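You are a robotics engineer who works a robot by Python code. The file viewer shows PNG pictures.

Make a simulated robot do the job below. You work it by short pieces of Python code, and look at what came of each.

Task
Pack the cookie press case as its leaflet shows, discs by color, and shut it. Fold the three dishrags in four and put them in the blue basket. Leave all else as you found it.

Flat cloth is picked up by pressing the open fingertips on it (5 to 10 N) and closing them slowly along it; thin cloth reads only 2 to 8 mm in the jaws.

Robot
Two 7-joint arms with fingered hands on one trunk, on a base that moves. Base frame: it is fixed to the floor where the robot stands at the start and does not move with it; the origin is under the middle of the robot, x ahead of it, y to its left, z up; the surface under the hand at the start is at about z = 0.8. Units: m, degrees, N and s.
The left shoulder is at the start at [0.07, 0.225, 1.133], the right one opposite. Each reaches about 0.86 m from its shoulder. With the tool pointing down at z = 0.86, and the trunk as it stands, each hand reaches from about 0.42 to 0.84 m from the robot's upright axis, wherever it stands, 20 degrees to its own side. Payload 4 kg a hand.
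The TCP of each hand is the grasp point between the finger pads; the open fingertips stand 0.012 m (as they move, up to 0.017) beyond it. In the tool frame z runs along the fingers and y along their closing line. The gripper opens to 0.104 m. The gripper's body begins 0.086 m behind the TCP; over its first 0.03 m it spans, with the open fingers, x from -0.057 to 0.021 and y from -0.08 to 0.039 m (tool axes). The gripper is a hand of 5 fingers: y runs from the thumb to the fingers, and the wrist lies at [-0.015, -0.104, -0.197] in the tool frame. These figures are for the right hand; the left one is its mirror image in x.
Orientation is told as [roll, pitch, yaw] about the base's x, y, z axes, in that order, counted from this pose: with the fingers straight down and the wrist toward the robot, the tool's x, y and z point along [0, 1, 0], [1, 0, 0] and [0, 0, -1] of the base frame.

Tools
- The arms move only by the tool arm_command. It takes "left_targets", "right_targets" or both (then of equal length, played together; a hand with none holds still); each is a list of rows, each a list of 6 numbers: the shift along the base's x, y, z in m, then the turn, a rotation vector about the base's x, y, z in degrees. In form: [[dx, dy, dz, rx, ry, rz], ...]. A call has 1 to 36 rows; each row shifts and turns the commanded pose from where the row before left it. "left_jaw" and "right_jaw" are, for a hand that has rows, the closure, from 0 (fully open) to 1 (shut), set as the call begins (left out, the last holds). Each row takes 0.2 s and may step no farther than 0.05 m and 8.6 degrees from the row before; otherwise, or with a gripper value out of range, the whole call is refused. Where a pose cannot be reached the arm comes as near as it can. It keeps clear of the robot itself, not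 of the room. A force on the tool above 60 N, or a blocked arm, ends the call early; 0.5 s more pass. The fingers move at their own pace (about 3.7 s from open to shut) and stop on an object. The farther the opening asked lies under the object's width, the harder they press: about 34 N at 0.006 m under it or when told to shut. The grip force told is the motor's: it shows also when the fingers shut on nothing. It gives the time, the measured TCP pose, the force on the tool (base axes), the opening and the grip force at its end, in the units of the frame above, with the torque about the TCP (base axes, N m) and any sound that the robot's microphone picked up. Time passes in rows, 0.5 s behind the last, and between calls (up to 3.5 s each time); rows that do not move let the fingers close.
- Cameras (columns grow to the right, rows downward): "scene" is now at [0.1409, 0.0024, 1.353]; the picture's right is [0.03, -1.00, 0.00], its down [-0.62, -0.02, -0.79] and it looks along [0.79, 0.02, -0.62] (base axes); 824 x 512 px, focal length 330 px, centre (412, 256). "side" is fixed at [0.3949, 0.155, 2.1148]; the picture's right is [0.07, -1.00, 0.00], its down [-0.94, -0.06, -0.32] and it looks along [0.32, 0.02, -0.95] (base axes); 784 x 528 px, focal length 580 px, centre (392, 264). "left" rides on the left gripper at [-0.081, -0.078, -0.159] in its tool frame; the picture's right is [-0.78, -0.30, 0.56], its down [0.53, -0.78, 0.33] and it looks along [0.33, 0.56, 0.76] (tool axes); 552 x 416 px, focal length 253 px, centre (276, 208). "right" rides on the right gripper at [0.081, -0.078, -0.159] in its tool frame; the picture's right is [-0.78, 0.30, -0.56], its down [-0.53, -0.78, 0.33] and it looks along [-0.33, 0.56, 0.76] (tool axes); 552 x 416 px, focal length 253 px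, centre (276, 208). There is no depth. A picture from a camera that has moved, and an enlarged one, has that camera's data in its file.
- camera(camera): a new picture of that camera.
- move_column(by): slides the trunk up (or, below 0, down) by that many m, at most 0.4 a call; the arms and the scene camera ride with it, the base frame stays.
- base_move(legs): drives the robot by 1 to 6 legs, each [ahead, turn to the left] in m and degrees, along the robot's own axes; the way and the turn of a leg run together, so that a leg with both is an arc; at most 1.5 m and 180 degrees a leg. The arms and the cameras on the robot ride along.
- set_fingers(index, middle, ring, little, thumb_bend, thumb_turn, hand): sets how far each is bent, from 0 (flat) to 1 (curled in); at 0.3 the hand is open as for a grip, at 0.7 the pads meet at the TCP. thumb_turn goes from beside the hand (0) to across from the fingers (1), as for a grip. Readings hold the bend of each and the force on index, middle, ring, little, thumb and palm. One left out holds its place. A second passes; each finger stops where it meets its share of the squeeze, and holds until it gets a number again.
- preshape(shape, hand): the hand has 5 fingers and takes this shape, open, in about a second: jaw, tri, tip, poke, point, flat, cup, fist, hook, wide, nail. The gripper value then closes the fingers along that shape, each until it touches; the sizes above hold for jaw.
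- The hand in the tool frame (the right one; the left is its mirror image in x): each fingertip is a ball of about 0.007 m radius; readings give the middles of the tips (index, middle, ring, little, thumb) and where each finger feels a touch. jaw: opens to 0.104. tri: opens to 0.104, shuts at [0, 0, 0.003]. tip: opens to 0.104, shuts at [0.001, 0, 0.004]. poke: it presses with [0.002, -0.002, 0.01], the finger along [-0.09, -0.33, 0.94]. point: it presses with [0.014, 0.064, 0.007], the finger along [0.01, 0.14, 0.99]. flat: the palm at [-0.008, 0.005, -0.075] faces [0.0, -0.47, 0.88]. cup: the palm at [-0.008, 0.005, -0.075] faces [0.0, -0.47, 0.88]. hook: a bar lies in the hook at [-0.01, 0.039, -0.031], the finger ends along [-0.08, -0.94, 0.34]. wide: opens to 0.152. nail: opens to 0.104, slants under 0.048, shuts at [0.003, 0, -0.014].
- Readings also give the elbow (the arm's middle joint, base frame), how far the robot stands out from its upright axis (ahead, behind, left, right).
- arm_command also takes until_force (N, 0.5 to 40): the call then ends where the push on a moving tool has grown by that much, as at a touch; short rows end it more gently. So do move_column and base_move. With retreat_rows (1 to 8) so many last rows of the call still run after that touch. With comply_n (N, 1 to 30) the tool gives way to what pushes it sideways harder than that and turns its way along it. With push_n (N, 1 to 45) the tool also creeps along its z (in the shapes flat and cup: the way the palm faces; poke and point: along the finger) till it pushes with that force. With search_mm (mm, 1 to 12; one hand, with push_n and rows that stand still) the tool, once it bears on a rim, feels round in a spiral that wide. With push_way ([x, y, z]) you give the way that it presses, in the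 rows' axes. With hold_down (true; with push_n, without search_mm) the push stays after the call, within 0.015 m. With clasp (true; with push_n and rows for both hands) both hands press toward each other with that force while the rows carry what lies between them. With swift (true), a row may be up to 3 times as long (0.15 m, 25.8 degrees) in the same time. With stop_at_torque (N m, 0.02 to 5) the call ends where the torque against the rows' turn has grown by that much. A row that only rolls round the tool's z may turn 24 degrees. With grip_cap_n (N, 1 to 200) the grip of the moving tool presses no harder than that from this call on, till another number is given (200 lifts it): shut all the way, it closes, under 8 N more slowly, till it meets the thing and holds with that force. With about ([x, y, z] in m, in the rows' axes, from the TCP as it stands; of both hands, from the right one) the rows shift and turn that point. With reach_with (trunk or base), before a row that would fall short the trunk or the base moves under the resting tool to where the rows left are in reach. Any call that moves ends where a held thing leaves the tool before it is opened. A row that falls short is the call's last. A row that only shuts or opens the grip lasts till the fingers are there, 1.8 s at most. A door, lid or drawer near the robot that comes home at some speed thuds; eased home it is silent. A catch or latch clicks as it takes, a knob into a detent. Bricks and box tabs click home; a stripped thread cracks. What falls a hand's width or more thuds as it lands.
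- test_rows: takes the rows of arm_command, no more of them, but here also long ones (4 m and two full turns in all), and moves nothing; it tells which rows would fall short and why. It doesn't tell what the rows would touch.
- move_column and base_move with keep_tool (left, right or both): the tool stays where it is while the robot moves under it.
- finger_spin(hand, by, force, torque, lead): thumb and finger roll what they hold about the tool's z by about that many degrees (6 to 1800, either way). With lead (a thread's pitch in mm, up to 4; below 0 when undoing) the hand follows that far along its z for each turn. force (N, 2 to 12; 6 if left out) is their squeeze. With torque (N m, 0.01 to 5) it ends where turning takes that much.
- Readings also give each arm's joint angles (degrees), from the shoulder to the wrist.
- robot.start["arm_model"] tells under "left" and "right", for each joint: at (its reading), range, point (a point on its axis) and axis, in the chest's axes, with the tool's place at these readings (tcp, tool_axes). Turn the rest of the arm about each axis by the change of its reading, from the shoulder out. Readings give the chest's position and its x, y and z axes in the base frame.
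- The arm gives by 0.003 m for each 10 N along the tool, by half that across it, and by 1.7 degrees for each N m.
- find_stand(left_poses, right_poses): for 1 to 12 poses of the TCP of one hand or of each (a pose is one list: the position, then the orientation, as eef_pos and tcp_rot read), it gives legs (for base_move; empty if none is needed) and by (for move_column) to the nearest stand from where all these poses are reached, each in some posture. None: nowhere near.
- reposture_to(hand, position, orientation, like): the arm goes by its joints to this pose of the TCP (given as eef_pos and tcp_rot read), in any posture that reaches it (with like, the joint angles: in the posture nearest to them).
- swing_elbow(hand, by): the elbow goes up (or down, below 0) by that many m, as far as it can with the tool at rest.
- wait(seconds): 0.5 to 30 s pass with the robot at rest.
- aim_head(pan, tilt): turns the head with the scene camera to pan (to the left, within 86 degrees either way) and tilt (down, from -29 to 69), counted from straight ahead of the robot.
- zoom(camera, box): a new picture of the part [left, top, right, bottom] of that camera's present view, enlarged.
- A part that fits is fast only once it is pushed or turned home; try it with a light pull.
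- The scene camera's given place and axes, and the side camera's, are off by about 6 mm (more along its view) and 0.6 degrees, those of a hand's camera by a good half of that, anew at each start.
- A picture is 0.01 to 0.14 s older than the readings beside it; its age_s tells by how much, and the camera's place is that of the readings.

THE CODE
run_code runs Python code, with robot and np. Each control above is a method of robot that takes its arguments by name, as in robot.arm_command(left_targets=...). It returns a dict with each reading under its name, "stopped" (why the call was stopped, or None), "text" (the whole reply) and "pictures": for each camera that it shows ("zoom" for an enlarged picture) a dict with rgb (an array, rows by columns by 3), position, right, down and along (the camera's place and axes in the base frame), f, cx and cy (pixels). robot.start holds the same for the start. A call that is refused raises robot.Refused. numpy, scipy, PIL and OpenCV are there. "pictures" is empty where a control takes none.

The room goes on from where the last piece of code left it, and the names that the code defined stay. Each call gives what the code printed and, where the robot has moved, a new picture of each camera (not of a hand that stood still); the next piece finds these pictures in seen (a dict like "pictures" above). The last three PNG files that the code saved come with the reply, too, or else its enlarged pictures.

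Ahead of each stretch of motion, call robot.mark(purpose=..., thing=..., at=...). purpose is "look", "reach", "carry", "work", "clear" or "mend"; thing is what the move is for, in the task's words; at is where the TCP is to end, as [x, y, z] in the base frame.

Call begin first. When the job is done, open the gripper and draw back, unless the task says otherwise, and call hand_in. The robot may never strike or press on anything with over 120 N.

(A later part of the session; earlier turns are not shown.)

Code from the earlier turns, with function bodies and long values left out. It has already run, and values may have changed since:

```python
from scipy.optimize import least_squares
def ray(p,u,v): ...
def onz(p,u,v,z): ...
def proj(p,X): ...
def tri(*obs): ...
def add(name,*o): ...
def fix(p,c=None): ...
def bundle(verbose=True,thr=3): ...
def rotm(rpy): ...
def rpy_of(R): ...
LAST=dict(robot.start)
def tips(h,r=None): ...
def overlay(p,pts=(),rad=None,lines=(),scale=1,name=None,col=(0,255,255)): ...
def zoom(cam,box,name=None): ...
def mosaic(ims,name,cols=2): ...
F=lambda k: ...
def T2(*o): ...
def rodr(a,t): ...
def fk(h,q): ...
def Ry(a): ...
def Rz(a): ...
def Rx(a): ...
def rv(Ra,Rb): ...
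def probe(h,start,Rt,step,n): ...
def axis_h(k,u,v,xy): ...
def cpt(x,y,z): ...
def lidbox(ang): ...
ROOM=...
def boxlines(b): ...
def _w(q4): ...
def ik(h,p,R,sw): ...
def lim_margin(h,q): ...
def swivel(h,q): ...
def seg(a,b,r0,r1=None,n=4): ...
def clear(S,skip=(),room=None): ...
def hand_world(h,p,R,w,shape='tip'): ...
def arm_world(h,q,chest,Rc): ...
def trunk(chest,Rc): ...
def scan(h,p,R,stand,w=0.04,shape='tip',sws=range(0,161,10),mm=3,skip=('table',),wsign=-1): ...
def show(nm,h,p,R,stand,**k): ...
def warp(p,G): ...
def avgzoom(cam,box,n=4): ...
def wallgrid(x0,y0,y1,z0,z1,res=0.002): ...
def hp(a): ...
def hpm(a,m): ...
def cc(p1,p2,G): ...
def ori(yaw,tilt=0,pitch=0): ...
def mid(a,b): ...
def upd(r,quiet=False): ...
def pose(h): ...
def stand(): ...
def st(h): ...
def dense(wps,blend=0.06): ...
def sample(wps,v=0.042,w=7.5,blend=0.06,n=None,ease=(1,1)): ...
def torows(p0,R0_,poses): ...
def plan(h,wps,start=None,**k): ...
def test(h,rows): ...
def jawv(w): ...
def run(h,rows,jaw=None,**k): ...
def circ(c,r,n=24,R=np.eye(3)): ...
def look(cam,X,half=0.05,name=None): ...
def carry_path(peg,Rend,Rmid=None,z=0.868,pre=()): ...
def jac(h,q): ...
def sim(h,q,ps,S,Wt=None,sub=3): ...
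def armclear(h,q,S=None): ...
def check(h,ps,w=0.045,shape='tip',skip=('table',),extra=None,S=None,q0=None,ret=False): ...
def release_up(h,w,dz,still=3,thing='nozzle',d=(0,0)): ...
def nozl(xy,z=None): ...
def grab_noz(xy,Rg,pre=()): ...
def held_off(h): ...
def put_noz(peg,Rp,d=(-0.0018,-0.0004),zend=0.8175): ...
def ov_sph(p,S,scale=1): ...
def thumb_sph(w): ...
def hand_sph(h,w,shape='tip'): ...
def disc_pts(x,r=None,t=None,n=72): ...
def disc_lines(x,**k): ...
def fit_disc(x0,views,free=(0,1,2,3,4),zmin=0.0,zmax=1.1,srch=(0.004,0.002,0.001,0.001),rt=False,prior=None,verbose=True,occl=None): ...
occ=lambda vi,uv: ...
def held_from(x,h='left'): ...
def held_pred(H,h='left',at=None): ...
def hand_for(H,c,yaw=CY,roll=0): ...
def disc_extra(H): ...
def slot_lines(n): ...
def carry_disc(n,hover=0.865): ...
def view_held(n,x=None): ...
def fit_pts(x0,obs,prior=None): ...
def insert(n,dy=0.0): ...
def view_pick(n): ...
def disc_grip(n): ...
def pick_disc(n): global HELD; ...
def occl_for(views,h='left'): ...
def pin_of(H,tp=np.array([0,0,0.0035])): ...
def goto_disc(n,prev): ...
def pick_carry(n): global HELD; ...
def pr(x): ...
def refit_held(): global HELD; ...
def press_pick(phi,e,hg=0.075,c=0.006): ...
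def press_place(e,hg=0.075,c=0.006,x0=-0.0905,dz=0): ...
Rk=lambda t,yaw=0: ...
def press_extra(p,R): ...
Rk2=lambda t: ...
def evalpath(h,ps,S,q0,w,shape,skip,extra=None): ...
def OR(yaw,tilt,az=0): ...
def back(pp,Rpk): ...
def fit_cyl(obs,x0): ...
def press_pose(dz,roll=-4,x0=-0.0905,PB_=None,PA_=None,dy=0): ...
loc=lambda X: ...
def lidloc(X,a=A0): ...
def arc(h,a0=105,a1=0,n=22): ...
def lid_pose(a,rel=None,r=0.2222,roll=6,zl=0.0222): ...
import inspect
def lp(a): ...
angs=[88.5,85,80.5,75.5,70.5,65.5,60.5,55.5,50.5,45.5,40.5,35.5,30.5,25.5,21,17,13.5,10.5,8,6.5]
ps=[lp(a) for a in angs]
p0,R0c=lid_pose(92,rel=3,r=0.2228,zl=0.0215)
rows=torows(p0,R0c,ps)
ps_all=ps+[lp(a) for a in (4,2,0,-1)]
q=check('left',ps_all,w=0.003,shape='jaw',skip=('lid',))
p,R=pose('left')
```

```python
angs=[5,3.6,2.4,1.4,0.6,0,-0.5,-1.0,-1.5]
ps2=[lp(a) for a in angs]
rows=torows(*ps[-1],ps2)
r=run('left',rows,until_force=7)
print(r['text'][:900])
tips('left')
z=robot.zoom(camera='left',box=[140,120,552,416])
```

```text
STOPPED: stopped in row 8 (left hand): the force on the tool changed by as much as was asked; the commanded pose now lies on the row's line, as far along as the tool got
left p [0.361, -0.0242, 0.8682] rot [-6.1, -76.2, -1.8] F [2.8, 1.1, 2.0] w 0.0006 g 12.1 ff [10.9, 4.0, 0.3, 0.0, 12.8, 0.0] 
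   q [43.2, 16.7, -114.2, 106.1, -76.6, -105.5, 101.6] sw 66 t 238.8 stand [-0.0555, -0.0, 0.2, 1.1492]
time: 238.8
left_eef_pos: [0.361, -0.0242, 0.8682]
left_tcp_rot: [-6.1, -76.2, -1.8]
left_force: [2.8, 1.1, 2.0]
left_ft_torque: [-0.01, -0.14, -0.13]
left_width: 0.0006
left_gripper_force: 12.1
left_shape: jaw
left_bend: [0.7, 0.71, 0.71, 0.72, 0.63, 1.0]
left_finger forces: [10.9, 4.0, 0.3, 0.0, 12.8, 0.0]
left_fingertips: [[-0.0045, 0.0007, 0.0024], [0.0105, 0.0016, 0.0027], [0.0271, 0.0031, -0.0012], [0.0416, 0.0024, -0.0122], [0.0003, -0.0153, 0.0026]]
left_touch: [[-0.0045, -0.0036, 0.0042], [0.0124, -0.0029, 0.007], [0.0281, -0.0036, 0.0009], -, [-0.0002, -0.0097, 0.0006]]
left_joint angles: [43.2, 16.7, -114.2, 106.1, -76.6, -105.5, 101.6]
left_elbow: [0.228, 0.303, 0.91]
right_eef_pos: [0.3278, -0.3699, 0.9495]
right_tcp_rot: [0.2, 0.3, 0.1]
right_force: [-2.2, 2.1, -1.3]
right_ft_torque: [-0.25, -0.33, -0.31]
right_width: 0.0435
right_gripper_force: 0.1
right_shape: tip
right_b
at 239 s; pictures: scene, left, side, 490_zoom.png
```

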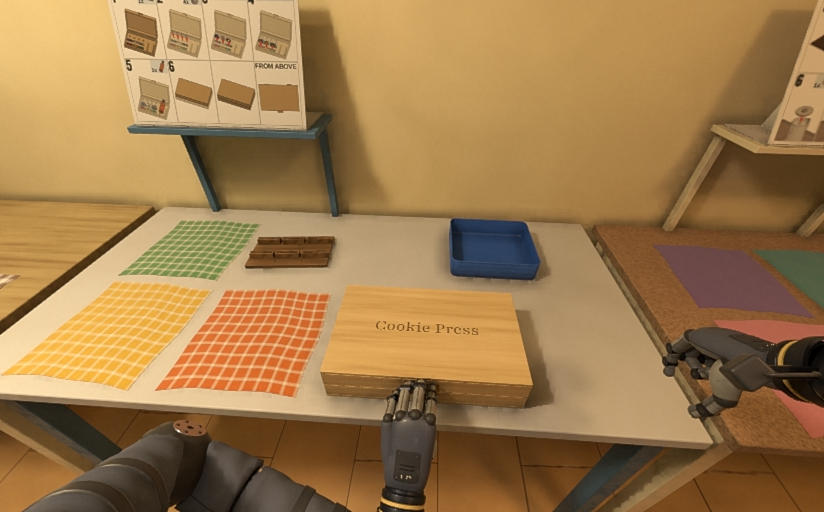

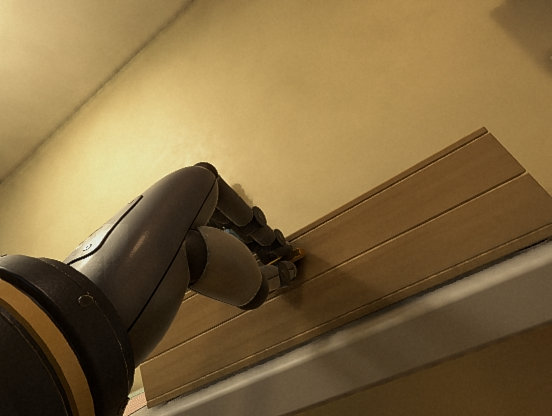

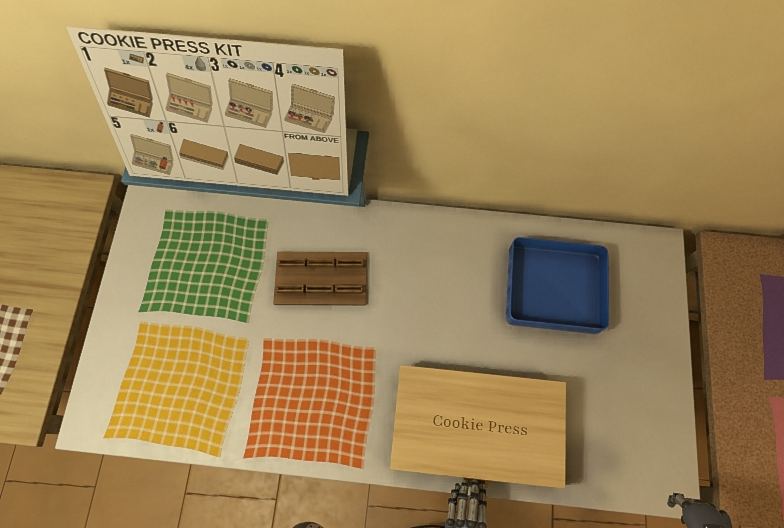

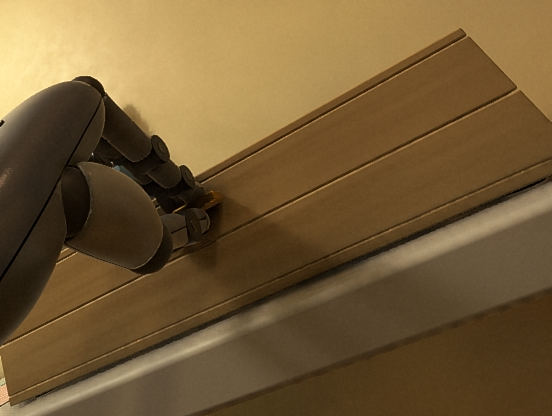

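```python
import cv2
print([l for l in r['text'].split('\n') if 'sound' in l.lower() or 'click' in l.lower() or 'thud' in l.lower()])
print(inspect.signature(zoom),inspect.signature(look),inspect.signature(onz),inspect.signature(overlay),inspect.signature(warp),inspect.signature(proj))
zoom('side',[230,325,390,480],'or0')
zoom('side',[95,310,260,470],'ye0')
zoom('side',[130,200,280,335],'gr0')
```

```text
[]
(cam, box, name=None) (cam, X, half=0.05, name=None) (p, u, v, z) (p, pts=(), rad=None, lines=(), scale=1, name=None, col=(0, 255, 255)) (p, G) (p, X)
at 239 s; pictures: 492_zoom.png, 493_zoom.png, 494_zoom.png
```

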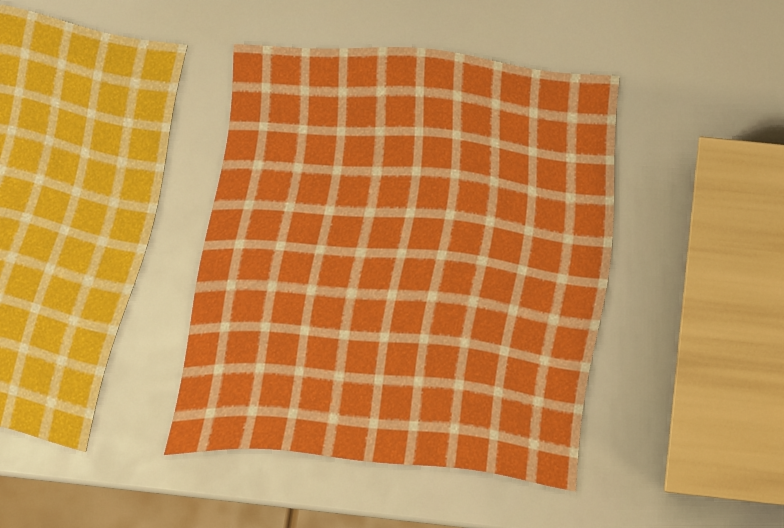

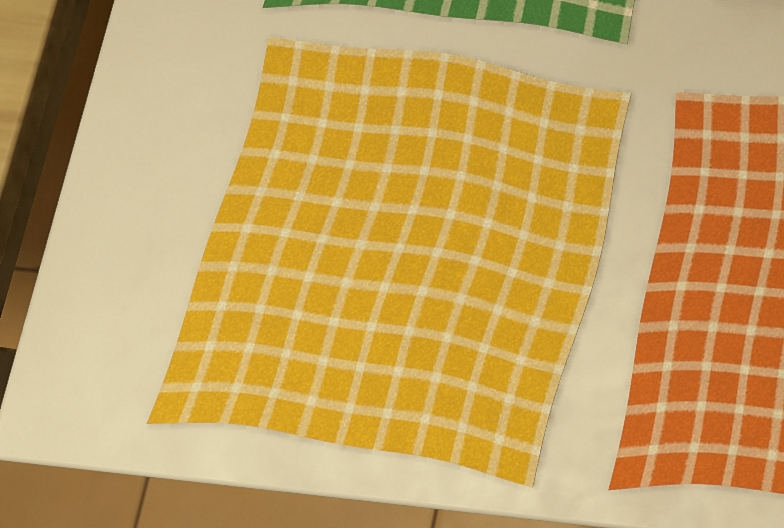

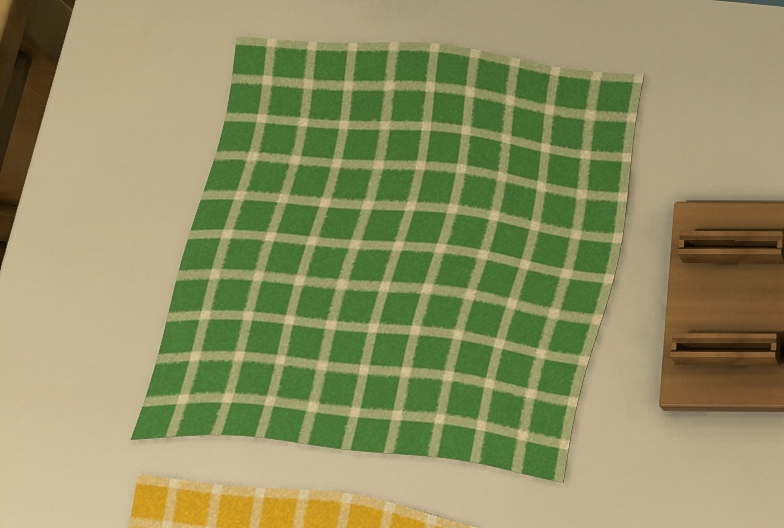

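```python
from PIL import Image
def topview(p,x0,x1,y0,y1,z=0.802,res=0.0005):
    xs=np.arange(x1,x0,-res); ys=np.arange(y1,y0,-res)
    X,Y=np.meshgrid(xs,ys,indexing='ij')
    G=np.stack([X,Y,np.full_like(X,z)],-1)
    return warp(p,G),G
def ragmask(im,col):
    hsv=cv2.cvtColor(im.astype(np.uint8),cv2.COLOR_RGB2HSV)
    H,S,V=hsv[...,0].astype(int),hsv[...,1].astype(int),hsv[...,2].astype(int)
    if col=='or': m=(H<16)&(S>150)
    elif col=='ye': m=(H>=17)&(H<30)&(S>150)&(V>140)
    else: m=(H>35)&(H<80)&(S>80)
    return m
RAG={}
cor={'or':[(164,454),(576,491),(620,77),(233,45)],'ye':[(147,423),(533,487),(631,93),(266,38)],'gr':[(131,439),(563,483),(644,75),(236,38)]}
for k in cor:
    p=F(k+'0')
    C=np.array([onz(p,u,v,0.802) for u,v in cor[k]])
    RAG[k]=C
    print(k,'FL,FR,BR,BL',C[:,:2].round(4).tolist(),'sides',[round(float(np.linalg.norm(C[i]-C[(i+1)%4])),4) for i in range(4)],'ctr',C.mean(0).round(4))
    d=(C[0]-C[1])+(C[3]-C[2]); e=(C[3]-C[0])+(C[2]-C[1])
    print('  yaw',np.degrees(np.arctan2(-d[0],d[1])).round(1),np.degrees(np.arctan2(e[1],e[0])).round(1))
ims=[]
for k in cor:
    c=RAG[k].mean(0)
    im,G=topview(F(k+'0'),c[0]-0.16,c[0]+0.16,c[1]-0.16,c[1]+0.16)
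    ims.append(np.asarray(im).astype(np.uint8))
Image.fromarray(np.hstack(ims)).save('m.png')
```

```text
or FL,FR,BR,BL [[0.381, 0.4738], [0.3769, 0.2133], [0.639, 0.206], [0.6427, 0.4671]] sides [0.2605, 0.2622, 0.2612, 0.2618] ctr [0.5099 0.3401 0.802 ]
  yaw -0.9 -1.5
ye FL,FR,BR,BL [[0.4011, 0.7823], [0.379, 0.5229], [0.6407, 0.4978], [0.6618, 0.7585]] sides [0.2603, 0.2629, 0.2616, 0.2618] ctr [0.5207 0.6404 0.802 ]
  yaw -4.8 -5.3
gr FL,FR,BR,BL [[0.6834, 0.7656], [0.6746, 0.5057], [0.9376, 0.4938], [0.945, 0.7543]] sides [0.2601, 0.2633, 0.2605, 0.2619] ctr [0.8101 0.6298 0.802 ]
  yaw -1.8 -2.5
at 239 s; pictures: m.png
```

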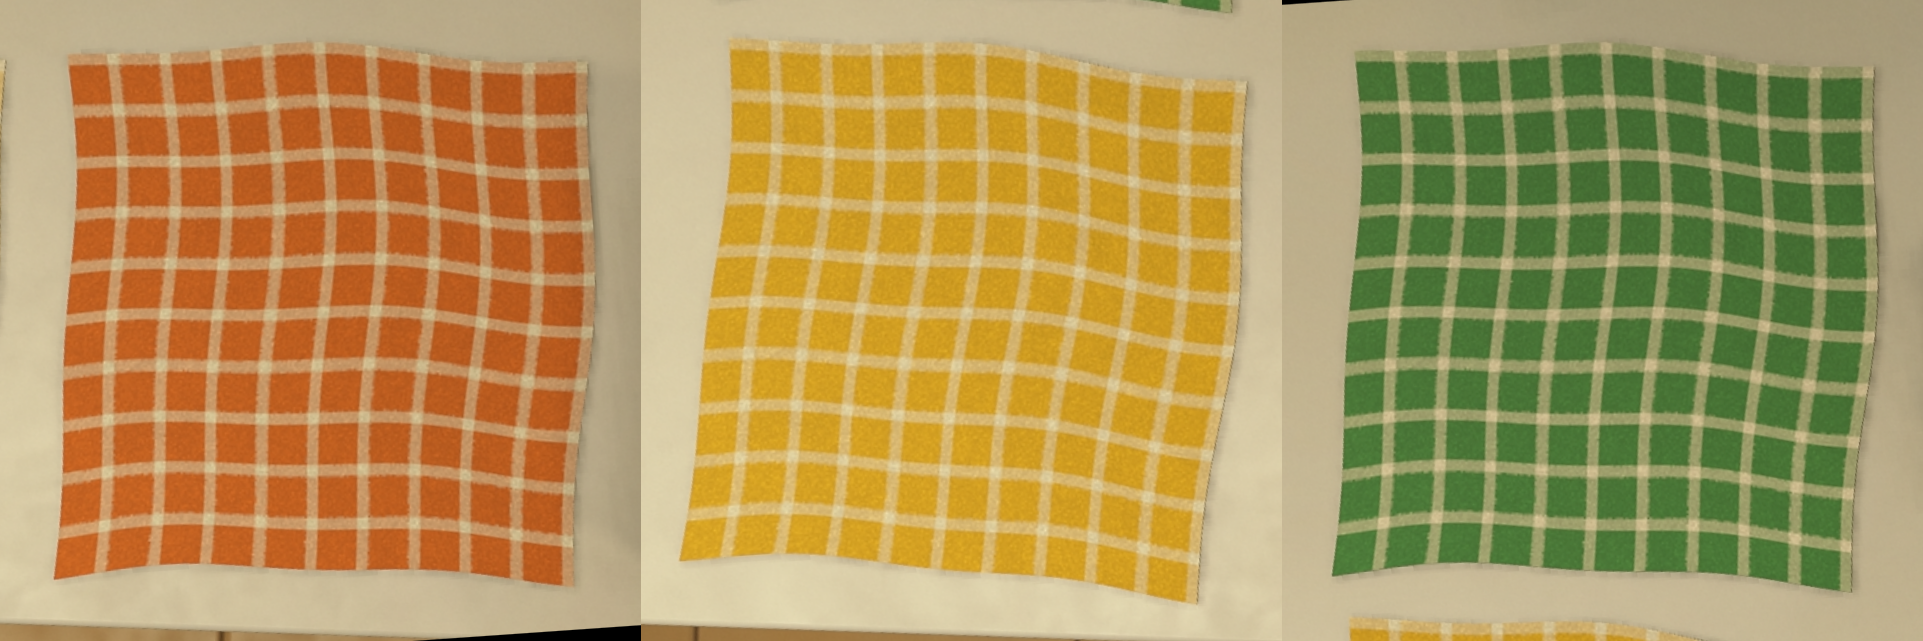

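```python
import types
fs=[(k,str(inspect.signature(v))) for k,v in globals().items() if isinstance(v,types.FunctionType)]
print(fs)
print({k:(np.round(v[0],3).tolist(),np.round(v[2],3).tolist()) for k,v in ROOM.items()})
zoom('side',[490,225,630,345],'bk_side')
zoom('scene',[435,205,555,290],'bk_scene')
```

```text
[('zoom', '(cam, box, name=None)'), ('least_squares', "(fun, x0, jac='2-point', bounds=(-inf, inf), method='trf', ftol=1e-08, xtol=1e-08, gtol=1e-08, x_scale=None, loss='linear', f_scale=1.0, diff_step=None, tr_solver=None, tr_options=None, jac_sparsity=None, max_nfev=None, verbose=0, args=(), kwargs=None, callback=None, workers=None)"), ('ray', '(p, u, v)'), ('onz', '(p, u, v, z)'), ('proj', '(p, X)'), ('tri', '(*obs)'), ('add', '(name, *o)'), ('fix', '(p, c=None)'), ('bundle', '(verbose=True, thr=3)'), ('rotm', '(rpy)'), ('rpy_of', '(R)'), ('tips', '(h, r=None)'), ('overlay', '(p, pts=(), rad=None, lines=(), scale=1, name=None, col=(0, 255, 255))'), ('mosaic', '(ims, name, cols=2)'), ('F', '(k)'), ('T2', '(*o)'), ('rodr', '(a, t)'), ('fk', '(h, q)'), ('Ry', '(a)'), ('Rz', '(a)'), ('Rx', '(a)'), ('rv', '(Ra, Rb)'), ('probe', '(h, start, Rt, step, n)'), ('axis_h', '(k, u, v, xy)'), ('cpt', '(x, y, z)'), ('lidbox', '(ang)'), ('boxlines', '(b)'), ('_w', '(q4)'), ('ik', '(h, p, R, sw)'), ('lim_margin', '(h, q)'), ('swivel', '(h, q)'), ('seg', '(a, b, r0, r1=None, n=4)'), ('hand_sph', "(h, w, shape='tip')"), ('clear', '(S, skip=(), room=None)'), ('hand_world', "(h, p, R, w, shape='tip')"), ('arm_world', '(h, q, chest, Rc)'), ('trunk', '(chest, Rc)'), ('scan', "(h, p, R, stand, w=0.04, shape='tip', sws=range(0, 161, 10), mm=3, skip=('table',), wsign=-1)"), ('show', '(nm, h, p, R, stand, **k)'), ('warp', '(p, G)'), ('avgzoom', '(cam, box, n=4)'), ('wallgrid', '(x0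, y0, y1, z0, z1, res=0.002)'), ('hp', '(a)'), ('hpm', '(a, m)'), ('cc', '(p1, p2, G)'), ('ori', '(yaw, tilt=0, pitch=0)'), ('st', '(h)'), ('mid', '(a, b)'), ('upd', '(r, quiet=False)'), ('pose', '(h)'), ('stand', '()'), ('dense', '(wps, blend=0.06)'), ('sample', '(wps, v=0.042, w=7.5, blend=0.06, n=None, ease=(1, 1))'), ('torows', '(p0, R0_, poses)'), ('plan', '(h, wps, start=None, **k)'), ('check', "(h, ps, w=0.045, shape='tip', skip=('table',), extra=None, S=None, q0=None, ret=False)"), ('test', '(h, rows)'), ('jawv', '(w)'), ('run', '(h, rows, jaw=None, **k)'), ('circ', '(c, r, n=24, R=array([[1., 0., 0.],\n       [0., 1., 0.],\n       [0., 0., 1.]]))'), ('nozl', '(xy, z=None)'), ('look', '(cam, X, half=0.05, name=None)'), ('_old', "(h, w, shape='tip')"), ('carry_path', '(peg, Rend, Rmid=None, z=0.868, pre=())'), ('jac', '(h, q)'), ('sim', '(h, q, ps, S, Wt=None, sub=3)'), ('armclear', '(h, q, S=None)'), ('release_up', "(h, w, dz, still=3, thing='nozzle', d=(0, 0))"), ('grab_noz', '(xy, Rg, pre=())'), ('put_noz', '(peg, Rp, d=(-0.0018, -0.0004), zend=0.8175)'), ('held_off', '(h)'), ('ov_sph', '(p, S, scale=1)'), ('_prev', "(h, w, shape='tip')"), ('thumb_sph', '(w)'), ('disc_pts', '(x, r=None, t=None, n=72)'), ('disc_lines', '(x, **k)'), ('fit_disc', '(x0, views, free=(0, 1, 2, 3, 4), zmin=0.0, zmax=1.1, srch=(0.004, 0.002, 0.001, 0.001), rt=False, prior=None, verbose=True, occl=None)'), ('disc_grip', '(n)'), ('fit_pts', '(x0, obs, prior=None)'), ('occ', '(vi, uv)'), ('held_from', "(x, h='left')"), ('held_pred', "(H, h='left', at=None)"), ('hand_for', '(H, c, yaw=-1.9, roll=0)'), ('disc_extra', '(H)'), ('slot_lines', '(n)'), ('carry_disc', '(n, hover=0.865)'), ('view_held', '(n, x=None)'), ('pr', '(x)'), ('insert', '(n, dy=0.0)'), ('view_pick', '(n)'), ('pick_disc', '(n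)'), ('occl_for', "(views, h='left')"), ('pin_of', '(H, tp=array([0.    , 0.    , 0.0035]))'), ('refit_held', '()'), ('goto_disc', '(n, prev)'), ('pick_carry', '(n)'), ('press_pick', '(phi, e, hg=0.075, c=0.006)'), ('press_place', '(e, hg=0.075, c=0.006, x0=-0.0905, dz=0)'), ('Rk', '(t, yaw=0)'), ('press_extra', '(p, R)'), ('Rk2', '(t)'), ('evalpath', '(h, ps, S, q0, w, shape, skip, extra=None)'), ('OR', '(yaw, tilt, az=0)'), ('back', '(pp, Rpk)'), ('press_lines', '(base, ax)'), ('fit_cyl', '(obs, x0)'), ('press_pose', '(dz, roll=-4, x0=-0.0905, PB_=None, PA_=None, dy=0)'), ('view_press', '()'), ('loc', '(X)'), ('lidloc', '(X, a=105.0)'), ('lid_pose', '(a, rel=None, r=0.2222, roll=6, zl=0.0222)'), ('arc', '(h, a0=105, a1=0, n=22)'), ('tab_lines', '(a)'), ('f', '(p0, R0_, poses)'), ('lp', '(a)'), ('topview', '(p, x0, x1, y0, y1, z=0.802, res=0.0005)'), ('ragmask', '(im, col)')]
{'table': ([0.672, 0.18, 0.775], [0.325, 0.69, 0.025]), 'cork': ([0.66, -0.93, 0.78], [0.35, 0.39, 0.025]), 'wall': ([1.117, 0.0, 1.2], [0.1, 2.0, 1.2]), 'lid': ([0.634, -0.026, 0.937], [0.106, 0.176, 0.02]), 'cF': ([0.38, -0.018, 0.816], [0.004, 0.176, 0.02]), 'cB': ([0.582, -0.025, 0.816], [0.004, 0.176, 0.02]), 'cL': ([0.487, 0.151, 0.816], [0.105, 0.004, 0.02]), 'cR': ([0.475, -0.193, 0.816], [0.105, 0.004, 0.02]), 'shelf': ([0.94, 0.476, 1.1], [0.074, 0.245, 0.014]), 'leaf': ([0.92, 0.5, 1.3], [0.05, 0.24, 0.19]), 'postR': ([0.99, 0.262, 0.94], [0.02, 0.012, 0.15]), 'postL': ([1.0, 0.69, 0.94], [0.02, 0.012, 0.15]), 'bkF': ([0.706, -0.197, 0.824], [0.004, 0.112, 0.027]), 'bkB': ([0.91, -0.204, 0.824], [0.004, 0.112, 0.027]), 'bkL': ([0.812, -0.092, 0.824], [0.104, 0.004, 0.027]), 'bkR': ([0.804, -0.309, 0.824], [0.104, 0.004, 0.027]), 'rack': ([0.799, 0.348, 0.814], [0.064, 0.104, 0.016]), 'noz':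 ([0.534, 0.034, 0.826], [0.012, 0.09, 0.021]), 'row1': ([0.479, 0.037, 0.834], [0.003, 0.097, 0.028]), 'row2': ([0.427, 0.038, 0.834], [0.003, 0.097, 0.028]), 'pressL': ([0.477, -0.139, 0.834], [0.093, 0.028, 0.028])}
at 239 s; pictures: 495_zoom.png, 496_zoom.png
```

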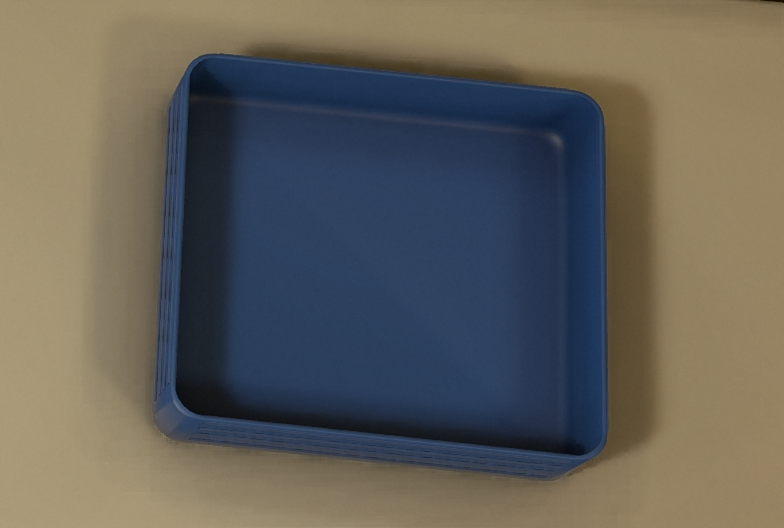

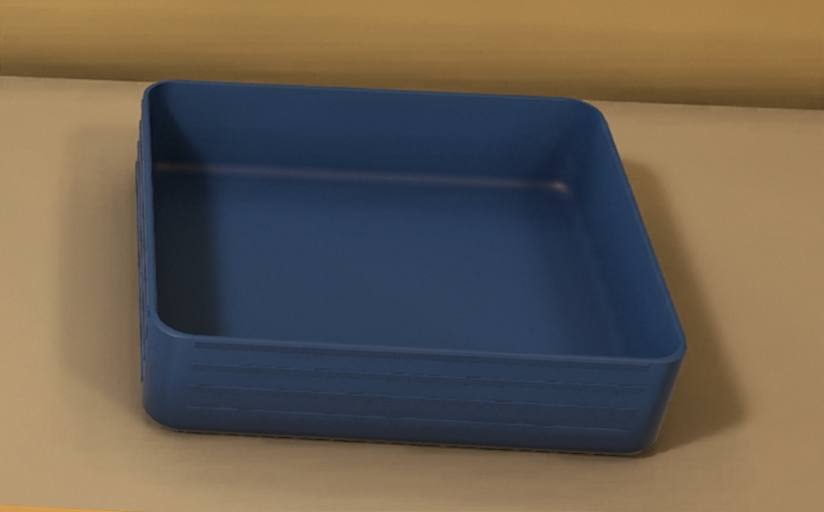

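```python
ps_,pc_=F('bk_side'),F('bk_scene')
edges={'B':[(ps_,230,55),(ps_,560,89),(pc_,190,81),(pc_,560,98)],
       'F':[(ps_,220,419),(ps_,560,456),(pc_,220,339),(pc_,640,361)],
       'L':[(ps_,186,100),(ps_,174,380),(pc_,146,110),(pc_,153,300)],
       'R':[(ps_,603,130),(ps_,605,420),(pc_,612,135),(pc_,678,325)]}
def resb(x):
    cx,cy,yaw,a,b,z=x; out=[]
    for k,obs in edges.items():
        for p,u,v in obs:
            X=Rz(-yaw)@(onz(p,u,v,z)-np.array([cx,cy,0]))
            out.append({'B':X[0]-a,'F':X[0]+a,'L':X[1]-b,'R':X[1]+b}[k])
    return np.array(out)*1000
s=least_squares(resb,[0.81,-0.2,-2,0.1,0.11,0.85]); print(s.x.round(4),s.fun.round(1))
BK=s.x.copy()
for (p,u,v) in [(pc_,200,431),(pc_,620,453),(ps_,220,444),(ps_,520,476),(ps_,155,380)]:
    print(onz(p,u,v,0.802).round(4))
for (p,u,v) in [(pc_,250,170),(pc_,520,186),(ps_,260,104),(ps_,520,131),(ps_,563,200)]:
    print('floor',onz(p,u,v,0.806).round(4))
S_=hand_sph('right',0.004,'jaw'); print(np.round(S_,3))
print(trunk(np.array([0,0,1.15]),np.eye(3)).round(3))
```

```text
[ 0.8086 -0.1999 -2.447   0.0995  0.1093  0.8516] [-0.1  0.  -0.2  0.2  0.1  0.1 -0.3  0.1  0.1 -0.5  0.3  0.1  0.1  0.5 -1.   0.4]
[ 0.7106 -0.1099  0.802 ]
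[ 0.704  -0.2867  0.802 ]
[ 0.7121 -0.1214  0.802 ]
[ 0.7058 -0.2776  0.802 ]
[ 0.7443 -0.0872  0.802 ]
floor [ 0.9023 -0.1504  0.806 ]
floor [ 0.8943 -0.2833  0.806 ]
floor [ 0.9027 -0.143   0.806 ]
floor [ 0.8967 -0.2842  0.806 ]
floor [ 0.8585 -0.3057  0.806 ]
[[ 0.006  0.009  0.003  0.008]
 [ 0.007  0.016 -0.009  0.008]
 [ 0.007  0.024 -0.021  0.01 ]
 [ 0.008  0.031 -0.033  0.01 ]
 [ 0.008  0.031 -0.033  0.01 ]
 [ 0.009  0.028 -0.055  0.011]
 [ 0.01   0.026 -0.078  0.012]
 [-0.011  0.009  0.004  0.008]
 [-0.01   0.018 -0.008  0.008]
 [-0.01   0.028 -0.02   0.01 ]
 [-0.009  0.037 -0.032  0.01 ]
 [-0.009  0.037 -0.032  0.01 ]
 [-0.008  0.031 -0.055  0.011]
 [-0.007  0.026 -0.078  0.012]
 [-0.028  0.009  0.     0.008]
 [-0.027  0.018 -0.012  0.008]
 [-0.027  0.028 -0.024  0.01 ]
 [-0.026  0.037 -0.036  0.01 ]
 [-0.026  0.037 -0.036  0.01 ]
 [-0.025  0.031 -0.057  0.011]
 [-0.024  0.026 -0.078  0.012]
 [-0.044  0.009 -0.015  0.008]
 [-0.043  0.018 -0.027  0.008]
 [-0.043  0.028 -0.039  0.01 ]
 [-0.042  0.037 -0.051  0.01 ]
 [-0.042  0.037 -0.051  0.01 ]
 [-0.041  0.031 -0.064  0.011]
 [-0.04   0.026 -0.078  0.012]
 [ 0.    -0.009  0.003  0.008]
 [ 0.    -0.015 -0.006  0.01 ]
 [ 0.    -0.022 -0.014  0.011]
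 [ 0.    -0.022 -0.014  0.011]
 [ 0.    -0.026 -0.03   0.012]
 [ 0.001 -0.031 -0.045  0.013]
 [ 0.001 -0.031 -0.045  0.013]
 [ 0.003 -0.026 -0.058  0.016]
 [ 0.005 -0.02  -0.072  0.019]
 [ 0.    -0.02  -0.095  0.017]
 [ 0.002  0.016 -0.09   0.021]
 [-0.    -0.006 -0.105  0.022]
 [-0.003 -0.028 -0.12   0.023]
 [-0.005 -0.05  -0.135  0.024]
 [-0.036  0.016 -0.09   0.021]
 [-0.033 -0.006 -0.105  0.022]
 [-0.03  -0.028 -0.12   0.023]
 [-0.028 -0.05  -0.135  0.024]
 [-0.015 -0.05  -0.15   0.036]
 [-0.015 -0.077 -0.174  0.039]
 [-0.015 -0.104 -0.197  0.042]
 [ 0.086 -0.085 -0.17   0.022]
 [ 0.07  -0.085 -0.17   0.012]
 [ 0.045 -0.085 -0.17   0.012]
 [ 0.02  -0.085 -0.17   0.012]]
Traceback (most recent call last):
  File "code105", line 20, in <module>
    print(trunk(np.array([0,0,1.15]),np.eye(3)).round(3))
          ^^^^^^^^^^^^^^^^^^^^^^^^^^^^^^^^^^^^^^^^^^^
AttributeError: 'dict' object has no attribute 'round'
at 239 s; pictures: none, as the robot has not moved
```

```python
ROOM['lid']=lidbox(0)
for k in ('noz','row1','row2','pressL'): ROOM.pop(k,None)
print(ROOM['lid'][0],ROOM['lid'][2])
Rb=Rz(BK[2]); cb=np.array([BK[0],BK[1],0.826])
ROOM['bkF']=(cb+Rb@[-BK[3],0,0],Rb,np.array([0.0025,BK[4],0.027])); ROOM['bkB']=(cb+Rb@[BK[3],0,0],Rb,np.array([0.0025,BK[4],0.027]))
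ROOM['bkL']=(cb+Rb@[0,BK[4],0],Rb,np.array([BK[3],0.0025,0.027])); ROOM['bkR']=(cb+Rb@[0,-BK[4],0],Rb,np.array([BK[3],0.0025,0.027]))
print(ROOM['cF'][1],Rb)
print({k:(np.round(v[0],3).tolist(),np.round(v[2],3).tolist()) for k,v in trunk(np.array([0,0,1.15]),np.eye(3)).items()})
S=[0.03,0.33,0,1.2]
out=scan('right',np.array([0.51,0.23,0.813]),ori(10),S,w=0.05,shape='jaw'); print(out[:3] if hasattr(out,'__len__') else out)
show('a','right',np.array([0.51,0.23,0.813]),ori(10),S,w=0.05,shape='jaw')
print(ori(0,0,-25)[:,2], ori(0,10,0)[:,2])
```

```text
[ 0.4796 -0.0213  0.8582] [0.1055 0.176  0.0195]
[[ 0.9995  0.0332  0.    ]
 [-0.0332  0.9995 -0.    ]
 [-0.      0.      1.    ]] [[ 0.9991  0.0427  0.    ]
 [-0.0427  0.9991 -0.    ]
 [-0.      0.      1.    ]]
{'trunk': ([0.0, 0.0, 1.1], [0.13, 0.14, 0.15]), 'head': ([0.05, 0.0, 1.37], [0.1, 0.09, 0.12])}
((0.03, 'lid', 42), (0.2082, 'trunk', 48), [(0, array([  4.165 ,  -1.2373, -16.5167, 115.6756,  -3.9775, -83.2253,   5.7156]), (0.0604, 'lid', 14), (0.0691, 'trunk', 2)), (10, array([  6.8985,   6.5092, -22.3526, 115.6756,  -0.0432, -83.5309,  14.4632]), (0.0579, 'lid', 14), (0.0872, 'trunk', 3)), (20, array([ 10.4924,  13.923 , -28.7013, 115.6756,   3.892 , -83.2384,  23.2111]), (0.0576, 'lid', 14), (0.1071, 'trunk', 3)), (30, array([ 15.0816,  20.8733, -35.7865, 115.6756,   7.7417, -82.3555,  31.9297]), (0.0592, 'lid', 13), (0.1268, 'trunk', 4)), (40, array([ 20.8371,  27.1875, -43.8453, 115.6756,  11.4228, -80.9054,  40.5951]), (0.0618, 'lid', 13), (0.1444, 'trunk', 4)), (50, array([ 27.9292,  32.6405, -53.0994, 115.6756,  14.859 , -78.9249,  49.1946]), (0.0681, 'lid', 13), (0.1604, 'trunk', 5)), (60, array([ 36.4474,  36.9545, -63.6798, 115.6756,  17.9811, -76.4626,  57.7304]), (0.0782, 'lid', 13), (0.174, 'trunk', 5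)), (70, array([ 46.2718,  39.8269, -75.5019, 115.6756,  20.7266, -73.5757,  66.2218]), (0.0905, 'lid', 15), (0.1843, 'trunk', 6)), (80, array([ 56.9554,  40.9988, -88.1498, 115.6756,  23.0374, -70.3291,  74.707 ]), (0.0949, 'lid', 16), (0.1925, 'trunk', 6)), (90, array([  67.7572,   40.3477, -100.9118,  115.6756,   24.8557,  -66.7932,   83.2435]), (0.0965, 'lid', 17), (0.1976, 'trunk', 7)), (100, array([  77.8905,   37.9429, -113.0301,  115.6756,   26.1196,  -63.044 ,   91.9089]), (0.0965, 'lid', 17), (0.2016, 'trunk', 7)), (110, array([  86.8102,   34.0134, -123.99  ,  115.6756,   26.7584,  -59.1641,  100.8015]), (0.0965, 'lid', 17), (0.2045, 'trunk', 8)), (120, array([  94.3104,   28.8582, -133.6196,  115.6756,   26.6882,  -55.2446,  110.041 ]), (0.0965, 'lid', 17), (0.2059, 'trunk', 8)), (130, array([ 100.4352,   22.7665, -142.0021,  115.6756,   25.8106,  -51.3883,  119.767 ]), (0.0965, 'lid', 17), (0.2069, 'trunk', 8))])
a hand (0.03, 'lid', 42) self 0.2082 0:60 10:58 20:58 30:59 40:62 50:68 60:78 70:90 80:95 90:96 100:96 110:96 120:96 130:96 q4=116
[-0.4226  0.     -0.9063] [ 0.     -0.1736 -0.9848]
at 239 s; pictures: none, as the robot has not moved
```

```python
MID={'or':(np.array([0.5115,0.340]),-1.6),'ye':(np.array([0.5222,0.6403]),-5.4),'gr':(np.array([0.8117,0.6297]),-2.5)}
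def two(c,yaw,z,pitch=0,half=0.108,toe=8,tilt=3):
    out={}
    for h,s in (('left',1),('right',-1)):
        p=np.array([c[0],c[1],z])+Rz(yaw)@np.array([0,s*half,0])
        out[h]=(p,Rz(yaw)@Ry(-pitch)@ori(-s*toe,s*tilt))
    return out
def keys(k,top,yawl=None):
    c,yaw=MID[k]; yl=yaw if yawl is None else yawl
    d=(Rz(yl)@[1,0,0])[:2]
    K=[]
    for nm,t in (('pin',two(c,yaw,0.813)),('top',two(top,yl,0.95)),('end',two(top-0.12*d,yl,0.823,25))):
        for h in t: K.append((nm,h)+t[h])
    cs=top-0.075*d
    K.append(('pin2','right',np.array([cs[0],cs[1],0.815]),ori(yl+90)))
    K.append(('top2','right',np.array([cs[0],cs[1],1.0]),ori(yl+80)))
    return K
KB=[('btop','right',np.array([0.885,-0.203,0.97]),ori(-2.5)),('bend','right',np.array([0.775,-0.198,0.83]),ori(-2.5,0,15))]
def ev(K,S,verbose=True):
    s=[]
    for nm,h,p,R in K:
        o=scan(h,p,R,S,w=0.03,shape='jaw',sws=range(20,131,10))
        ok=[x[0] for x in o[2] if x[2][0]>0.01 and x[3][0]>0.02]
        q4=o[2][0][1][3] if o[2] else np.nan
        s.append('%s%s[%s q4=%.0f h%.0f s%.0f]'%(nm,h[0].upper(),'%d-%d'%(min(ok),max(ok)) if ok else 'NONE',q4,o[0][0]*1000,o[1][0]*1000))
    print(S,' '.join(s))
import time; t0=time.time()
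for S in ([0.03,0.33,0,1.15],[0.08,0.33,0,1.2],[0.15,0.33,0,1.25],[0.2,0.33,5,1.25]):
    ev(keys('or',np.array([0.62,0.34]))+KB,S)
print(time.time()-t0)
for S in ([0.22,0.33,15,1.15],[0.22,0.33,15,1.22],[0.25,0.33,20,1.2],[0.2,0.38,10,1.2]):
    ev(keys('gr',np.array([0.76,0.62]))+KB,S)
    ev(keys('ye',np.array([0.64,0.55])),S)
```

```text
[0.03, 0.33, 0, 1.15] pinL[20-130 q4=121 h158 s215] pinR[20-130 q4=121 h26 s206] topL[20-130 q4=103 h134 s323] topR[30-130 q4=104 h96 s313] endL[20-120 q4=130 h192 s131] endR[20-120 q4=130 h33 s121] pin2R[40-130 q4=86 h117 s275] top2R[20-130 q4=95 h197 s254] btopR[NONE q4=nan h72 s690] bendR[20-120 q4=30 h7 s553]
[0.08, 0.33, 0, 1.2] pinL[20-120 q4=125 h158 s165] pinR[20-120 q4=125 h26 s156] topL[20-130 q4=114 h134 s273] topR[20-130 q4=114 h96 s264] endL[20-120 q4=130 h192 s89] endR[20-110 q4=129 h33 s78] pin2R[30-130 q4=94 h117 s225] top2R[20-130 q4=108 h197 s212] btopR[NONE q4=nan h72 s645] bendR[20-120 q4=47 h7 s512]
[0.15, 0.33, 0, 1.25] pinL[20-120 q4=128 h158 s102] pinR[20-120 q4=128 h26 s92] topL[20-130 q4=126 h134 s204] topR[20-130 q4=126 h96 s194] endL[20-100 q4=128 h192 s66] endR[20-100 q4=127 h33 s59] pin2R[20-130 q4=102 h117 s166] top2R[20-130 q4=121 h197 s142] btopR[NONE q4=nan h72 s583] bendR[20-130 q4=62 h7 s461]
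[0.2, 0.33, 5, 1.25] pinL[20-110 q4=131 h158 s66] pinR[20-110 q4=135 h26 s36] topL[20-130 q4=131 h134 s165] topR[20-120 q4=139 h96 s133] endL[20-90 q4=130 h192 s52] endR[20-60 q4=130 h33 s50] pin2R[20-120 q4=115 h117 s114] top2R[20-130 q4=135 h197 s86] btopR[20-130 q4=51 h72 s537] bendR[20-130 q4=77 h7 s423]
0.2982003688812256
[0.22, 0.33, 15, 1.15] pinL[20-130 q4=68 h115 s425] pinR[20-130 q4=77 h18 s338] topL[20-130 q4=89 h76 s374] topR[20-130 q4=95 h82 s283] endL[20-120 q4=115 h272 s226] endR[90-120 q4=106 h74 s101] pin2R[20-130 q4=72 h137 s266] top2R[20-130 q4=81 h121 s252] btopR[20-130 q4=68 h72 s521] bendR[50-130 q4=95 h7 s409]
[0.22, 0.33, 15, 1.15] pinL[20-130 q4=123 h318 s207] pinR[80-110 q4=109 h169 s56] topL[20-130 q4=120 h175 s240] topR[90-130 q4=124 h131 s146] endL[20-130 q4=135 h267 s112] endR[NONE q4=nan h186 s-35] pin2R[60-130 q4=106 h166 s130] top2R[30-130 q4=113 h240 s123]
[0.22, 0.33, 15, 1.22] pinL[20-130 q4=60 h115 s426] pinR[20-130 q4=70 h18 s338] topL[20-130 q4=88 h76 s374] topR[20-130 q4=93 h82 s285] endL[20-130 q4=106 h272 s238] endR[40-120 q4=97 h74 s114] pin2R[20-130 q4=65 h137 s268] top2R[20-130 q4=82 h121 s258] btopR[20-130 q4=67 h72 s521] bendR[30-130 q4=87 h7 s412]
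[0.22, 0.33, 15, 1.22] pinL[20-120 q4=116 h318 s210] pinR[20-110 q4=102 h169 s56] topL[20-130 q4=118 h175 s240] topR[70-130 q4=123 h131 s146] endL[20-130 q4=125 h267 s133] endR[NONE q4=110 h186 s20] pin2R[40-130 q4=100 h166 s134] top2R[20-130 q4=114 h240 s123]
[0.25, 0.33, 20, 1.2] pinL[20-130 q4=66 h115 s408] pinR[20-130 q4=84 h18 s310] topL[20-130 q4=91 h76 s357] topR[20-130 q4=104 h82 s258] endL[20-120 q4=110 h272 s218] endR[50-120 q4=104 h74 s86] pin2R[20-130 q4=79 h137 s246] top2R[20-130 q4=93 h121 s239] btopR[20-130 q4=77 h72 s502] bendR[40-130 q4=94 h7 s399]
[0.25, 0.33, 20, 1.2] pinL[20-110 q4=119 h318 s194] pinR[80-110 q4=108 h169 s37] topL[20-130 q4=121 h175 s223] topR[90-130 q4=130 h131 s117] endL[20-120 q4=129 h267 s113] endR[NONE q4=nan h186 s-0] pin2R[50-130 q4=109 h166 s109] top2R[20-130 q4=121 h240 s103]
[0.2, 0.38, 10, 1.2] pinL[20-130 q4=69 h115 s415] pinR[20-130 q4=72 h18 s345] topL[20-130 q4=94 h76 s363] topR[20-130 q4=94 h82 s292] endL[20-120 q4=114 h272 s210] endR[50-130 q4=104 h74 s109] pin2R[20-130 q4=68 h137 s266] top2R[20-130 q4=83 h121 s256] btopR[20-120 q4=43 h72 s567] bendR[30-130 q4=75 h7 s456]
[0.2, 0.38, 10, 1.2] pinL[20-130 q4=124 h318 s177] pinR[30-120 q4=111 h169 s55] topL[20-130 q4=123 h175 s232] topR[70-130 q4=125 h131 s156] endL[20-120 q4=132 h267 s95] endR[NONE q4=120 h186 s1] pin2R[50-130 q4=103 h166 s134] top2R[20-130 q4=116 h240 s124]
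at 239 s; pictures: none, as the robot has not moved
```

```python
def arcto(S,d,t):
    a=np.radians(t); ch=d*(np.sin(a/2)/(a/2) if abs(a)>1e-6 else 1); th=np.radians(S[2]+t/2)
    return [S[0]+ch*np.cos(th),S[1]+ch*np.sin(th),S[2]+t,S[3]]
S0=list(stand()); print(S0)
for leg in ((0.08,35),(0.12,40),(0.1,45)):
    S=[round(float(x),3) for x in arcto(S0,*leg)]
    for yl,top in ((-1.6,(0.58,0.34)),(15,(0.58,0.37))):
        ev(keys('or',np.array(top),yl),S)
print()
MID['ye2']=(np.array([0.5207,0.6404]),84.8)
for xy in ((0.27,0.22),(0.25,0.27)):
  for hd in (10,25,38):
    ev(KB,[xy[0],xy[1],hd,1.17])
  for hd in (25,38):
    ev(keys('gr',np.array([0.74,0.6]),15),[xy[0],xy[1],hd,1.17])
  for hd in (38,50,65):
    ev(keys('ye2',np.array([0.58,0.66]),55),[xy[0],xy[1],hd,1.17])
  ev(keys('ye',np.array([0.62,0.64]),30),[xy[0],xy[1],38,1.17])
```

```text
[-0.0555, -0.0, 0.2, 1.1492]
[0.02, 0.024, 35.2, 1.149] pinL[20-130 q4=71 h158 s382] pinR[60-130 q4=110 h26 s244] topL[20-130 q4=54 h161 s435] topR[60-130 q4=107 h83 s298] endL[20-130 q4=94 h232 s290] endR[110-130 q4=114 h31 s145] pin2R[50-130 q4=87 h116 s308] top2R[20-130 q4=95 h196 s297]
[0.02, 0.024, 35.2, 1.149] pinL[20-130 q4=71 h158 s382] pinR[60-130 q4=110 h26 s244] topL[20-130 q4=68 h187 s429] topR[30-130 q4=98 h118 s339] endL[20-130 q4=108 h187 s258] endR[70-130 q4=120 h25 s159] pin2R[40-130 q4=77 h118 s325] top2R[20-130 q4=87 h203 s307]
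[0.055, 0.041, 40.2, 1.149] pinL[20-130 q4=76 h158 s348] pinR[60-130 q4=121 h26 s197] topL[20-130 q4=61 h161 s399] topR[70-130 q4=119 h83 s250] endL[20-130 q4=99 h232 s263] endR[120-130 q4=122 h31 s105] pin2R[60-130 q4=101 h116 s265] top2R[20-130 q4=108 h196 s258]
[0.055, 0.041, 40.2, 1.149] pinL[20-130 q4=76 h158 s348] pinR[60-130 q4=121 h26 s197] topL[20-130 q4=74 h187 s393] topR[40-130 q4=112 h118 s291] endL[20-130 q4=111 h187 s227] endR[70-130 q4=128 h25 s114] pin2R[50-130 q4=93 h118 s280] top2R[20-130 q4=101 h203 s265]
[0.034, 0.038, 45.2, 1.149] pinL[20-130 q4=63 h158 s366] pinR[60-130 q4=123 h26 s204] topL[20-130 q4=42 h161 s412] topR[70-130 q4=120 h83 s258] endL[20-130 q4=89 h232 s288] endR[120-130 q4=124 h31 s119] pin2R[60-130 q4=102 h116 s275] top2R[20-130 q4=109 h196 s268]
[0.034, 0.038, 45.2, 1.149] pinL[20-130 q4=63 h158 s366] pinR[60-130 q4=123 h26 s204] topL[20-130 q4=60 h187 s407] topR[40-130 q4=112 h118 s300] endL[20-130 q4=103 h187 s249] endR[70-120 q4=130 h25 s121] pin2R[50-130 q4=94 h118 s286] top2R[20-130 q4=102 h203 s276]

[0.27, 0.22, 10, 1.17] btopR[20-130 q4=95 h72 s417] bendR[60-130 q4=116 h7 s291]
[0.27, 0.22, 25, 1.17] btopR[20-130 q4=101 h72 s420] bendR[60-130 q4=118 h7 s305]
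[0.27, 0.22, 38, 1.17] btopR[20-130 q4=102 h72 s437] bendR[60-130 q4=115 h7 s331]
[0.27, 0.22, 25, 1.17] pinL[20-130 q4=47 h115 s456] pinR[20-130 q4=71 h18 s336] topL[20-130 q4=97 h125 s354] topR[20-130 q4=95 h62 s291] endL[20-120 q4=121 h238 s192] endR[60-130 q4=109 h40 s101] pin2R[20-130 q4=71 h102 s261] top2R[20-130 q4=83 h136 s250]
[0.27, 0.22, 38, 1.17] pinL[NONE q4=nan h115 s483] pinR[20-130 q4=86 h18 s336] topL[20-130 q4=84 h125 s382] topR[20-130 q4=108 h62 s283] endL[20-120 q4=113 h238 s214] endR[50-130 q4=118 h40 s106] pin2R[20-130 q4=87 h102 s271] top2R[20-130 q4=97 h136 s263]
[0.27, 0.22, 38, 1.17] pinL[20-120 q4=138 h298 s122] pinR[20-130 q4=82 h163 s271] topL[30-130 q4=129 h345 s236] topR[20-130 q4=99 h140 s285] endL[NONE q4=nan h282 s53] endR[50-130 q4=124 h89 s107] pin2R[20-130 q4=79 h189 s234] top2R[20-130 q4=91 h207 s216]
[0.27, 0.22, 50, 1.17] pinL[20-120 q4=130 h298 s145] pinR[20-130 q4=95 h163 s278] topL[20-130 q4=119 h345 s256] topR[20-130 q4=111 h140 s278] endL[20-110 q4=137 h282 s64] endR[50-120 q4=132 h89 s86] pin2R[20-130 q4=92 h189 s231] top2R[20-130 q4=103 h207 s216]
[0.27, 0.22, 65, 1.17] pinL[20-130 q4=119 h298 s171] pinR[20-130 q4=109 h163 s260] topL[20-130 q4=106 h345 s285] topR[20-130 q4=124 h140 s246] endL[20-120 q4=129 h282 s95] endR[40-90 q4=140 h89 s58] pin2R[20-130 q4=106 h189 s205] top2R[30-130 q4=117 h207 s194]
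[0.27, 0.22, 38, 1.17] pinL[20-120 q4=94 h318 s296] pinR[90-120 q4=98 h169 s112] topL[20-130 q4=112 h268 s296] topR[20-130 q4=109 h141 s243] endL[20-120 q4=132 h324 s126] endR[50-130 q4=121 h115 s52] pin2R[20-130 q4=88 h182 s211] top2R[20-130 q4=99 h223 s200]
[0.25, 0.27, 10, 1.17] btopR[20-130 q4=84 h72 s461] bendR[50-130 q4=107 h7 s340]
[0.25, 0.27, 25, 1.17] btopR[20-130 q4=89 h72 s467] bendR[50-130 q4=108 h7 s357]
[0.25, 0.27, 38, 1.17] btopR[20-130 q4=89 h72 s486] bendR[50-130 q4=104 h7 s383]
[0.25, 0.27, 25, 1.17] pinL[20-130 q4=51 h115 s446] pinR[20-130 q4=80 h18 s333] topL[20-130 q4=100 h125 s346] topR[20-130 q4=102 h62 s288] endL[20-120 q4=125 h238 s171] endR[60-130 q4=118 h40 s98] pin2R[20-130 q4=80 h102 s258] top2R[20-130 q4=91 h136 s247]
[0.25, 0.27, 38, 1.17] pinL[NONE q4=nan h115 s468] pinR[20-130 q4=94 h18 s321] topL[20-130 q4=86 h125 s367] topR[40-130 q4=114 h62 s268] endL[20-120 q4=116 h238 s199] endR[50-120 q4=126 h40 s90] pin2R[20-130 q4=94 h102 s256] top2R[20-130 q4=105 h136 s249]
[0.25, 0.27, 38, 1.17] pinL[20-120 q4=139 h298 s94] pinR[20-130 q4=92 h163 s256] topL[40-130 q4=133 h345 s202] topR[20-130 q4=108 h140 s270] endL[NONE q4=nan h282 s10] endR[60-120 q4=131 h89 s92] pin2R[20-130 q4=90 h189 s219] top2R[20-130 q4=101 h207 s201]
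[0.25, 0.27, 50, 1.17] pinL[20-130 q4=131 h298 s120] pinR[20-130 q4=103 h163 s253] topL[30-130 q4=123 h345 s227] topR[20-130 q4=119 h140 s253] endL[30-110 q4=137 h282 s35] endR[50-110 q4=137 h89 s66] pin2R[20-130 q4=102 h189 s206] top2R[30-130 q4=112 h207 s191]
[0.25, 0.27, 65, 1.17] pinL[20-130 q4=120 h298 s134] pinR[30-120 q4=116 h163 s225] topL[20-130 q4=109 h345 s249] topR[30-130 q4=131 h140 s227] endL[20-120 q4=129 h282 s59] endR[NONE q4=nan h89 s60] pin2R[20-120 q4=115 h189 s174] top2R[30-130 q4=126 h207 s160]
[0.25, 0.27, 38, 1.17] pinL[20-120 q4=101 h318 s263] pinR[90-130 q4=110 h169 s97] topL[20-130 q4=116 h268 s280] topR[40-130 q4=118 h141 s228] endL[20-120 q4=136 h324 s100] endR[50-120 q4=129 h115 s38] pin2R[20-130 q4=98 h182 s196] top2R[20-130 q4=108 h223 s185]
at 239 s; pictures: none, as the robot has not moved
```

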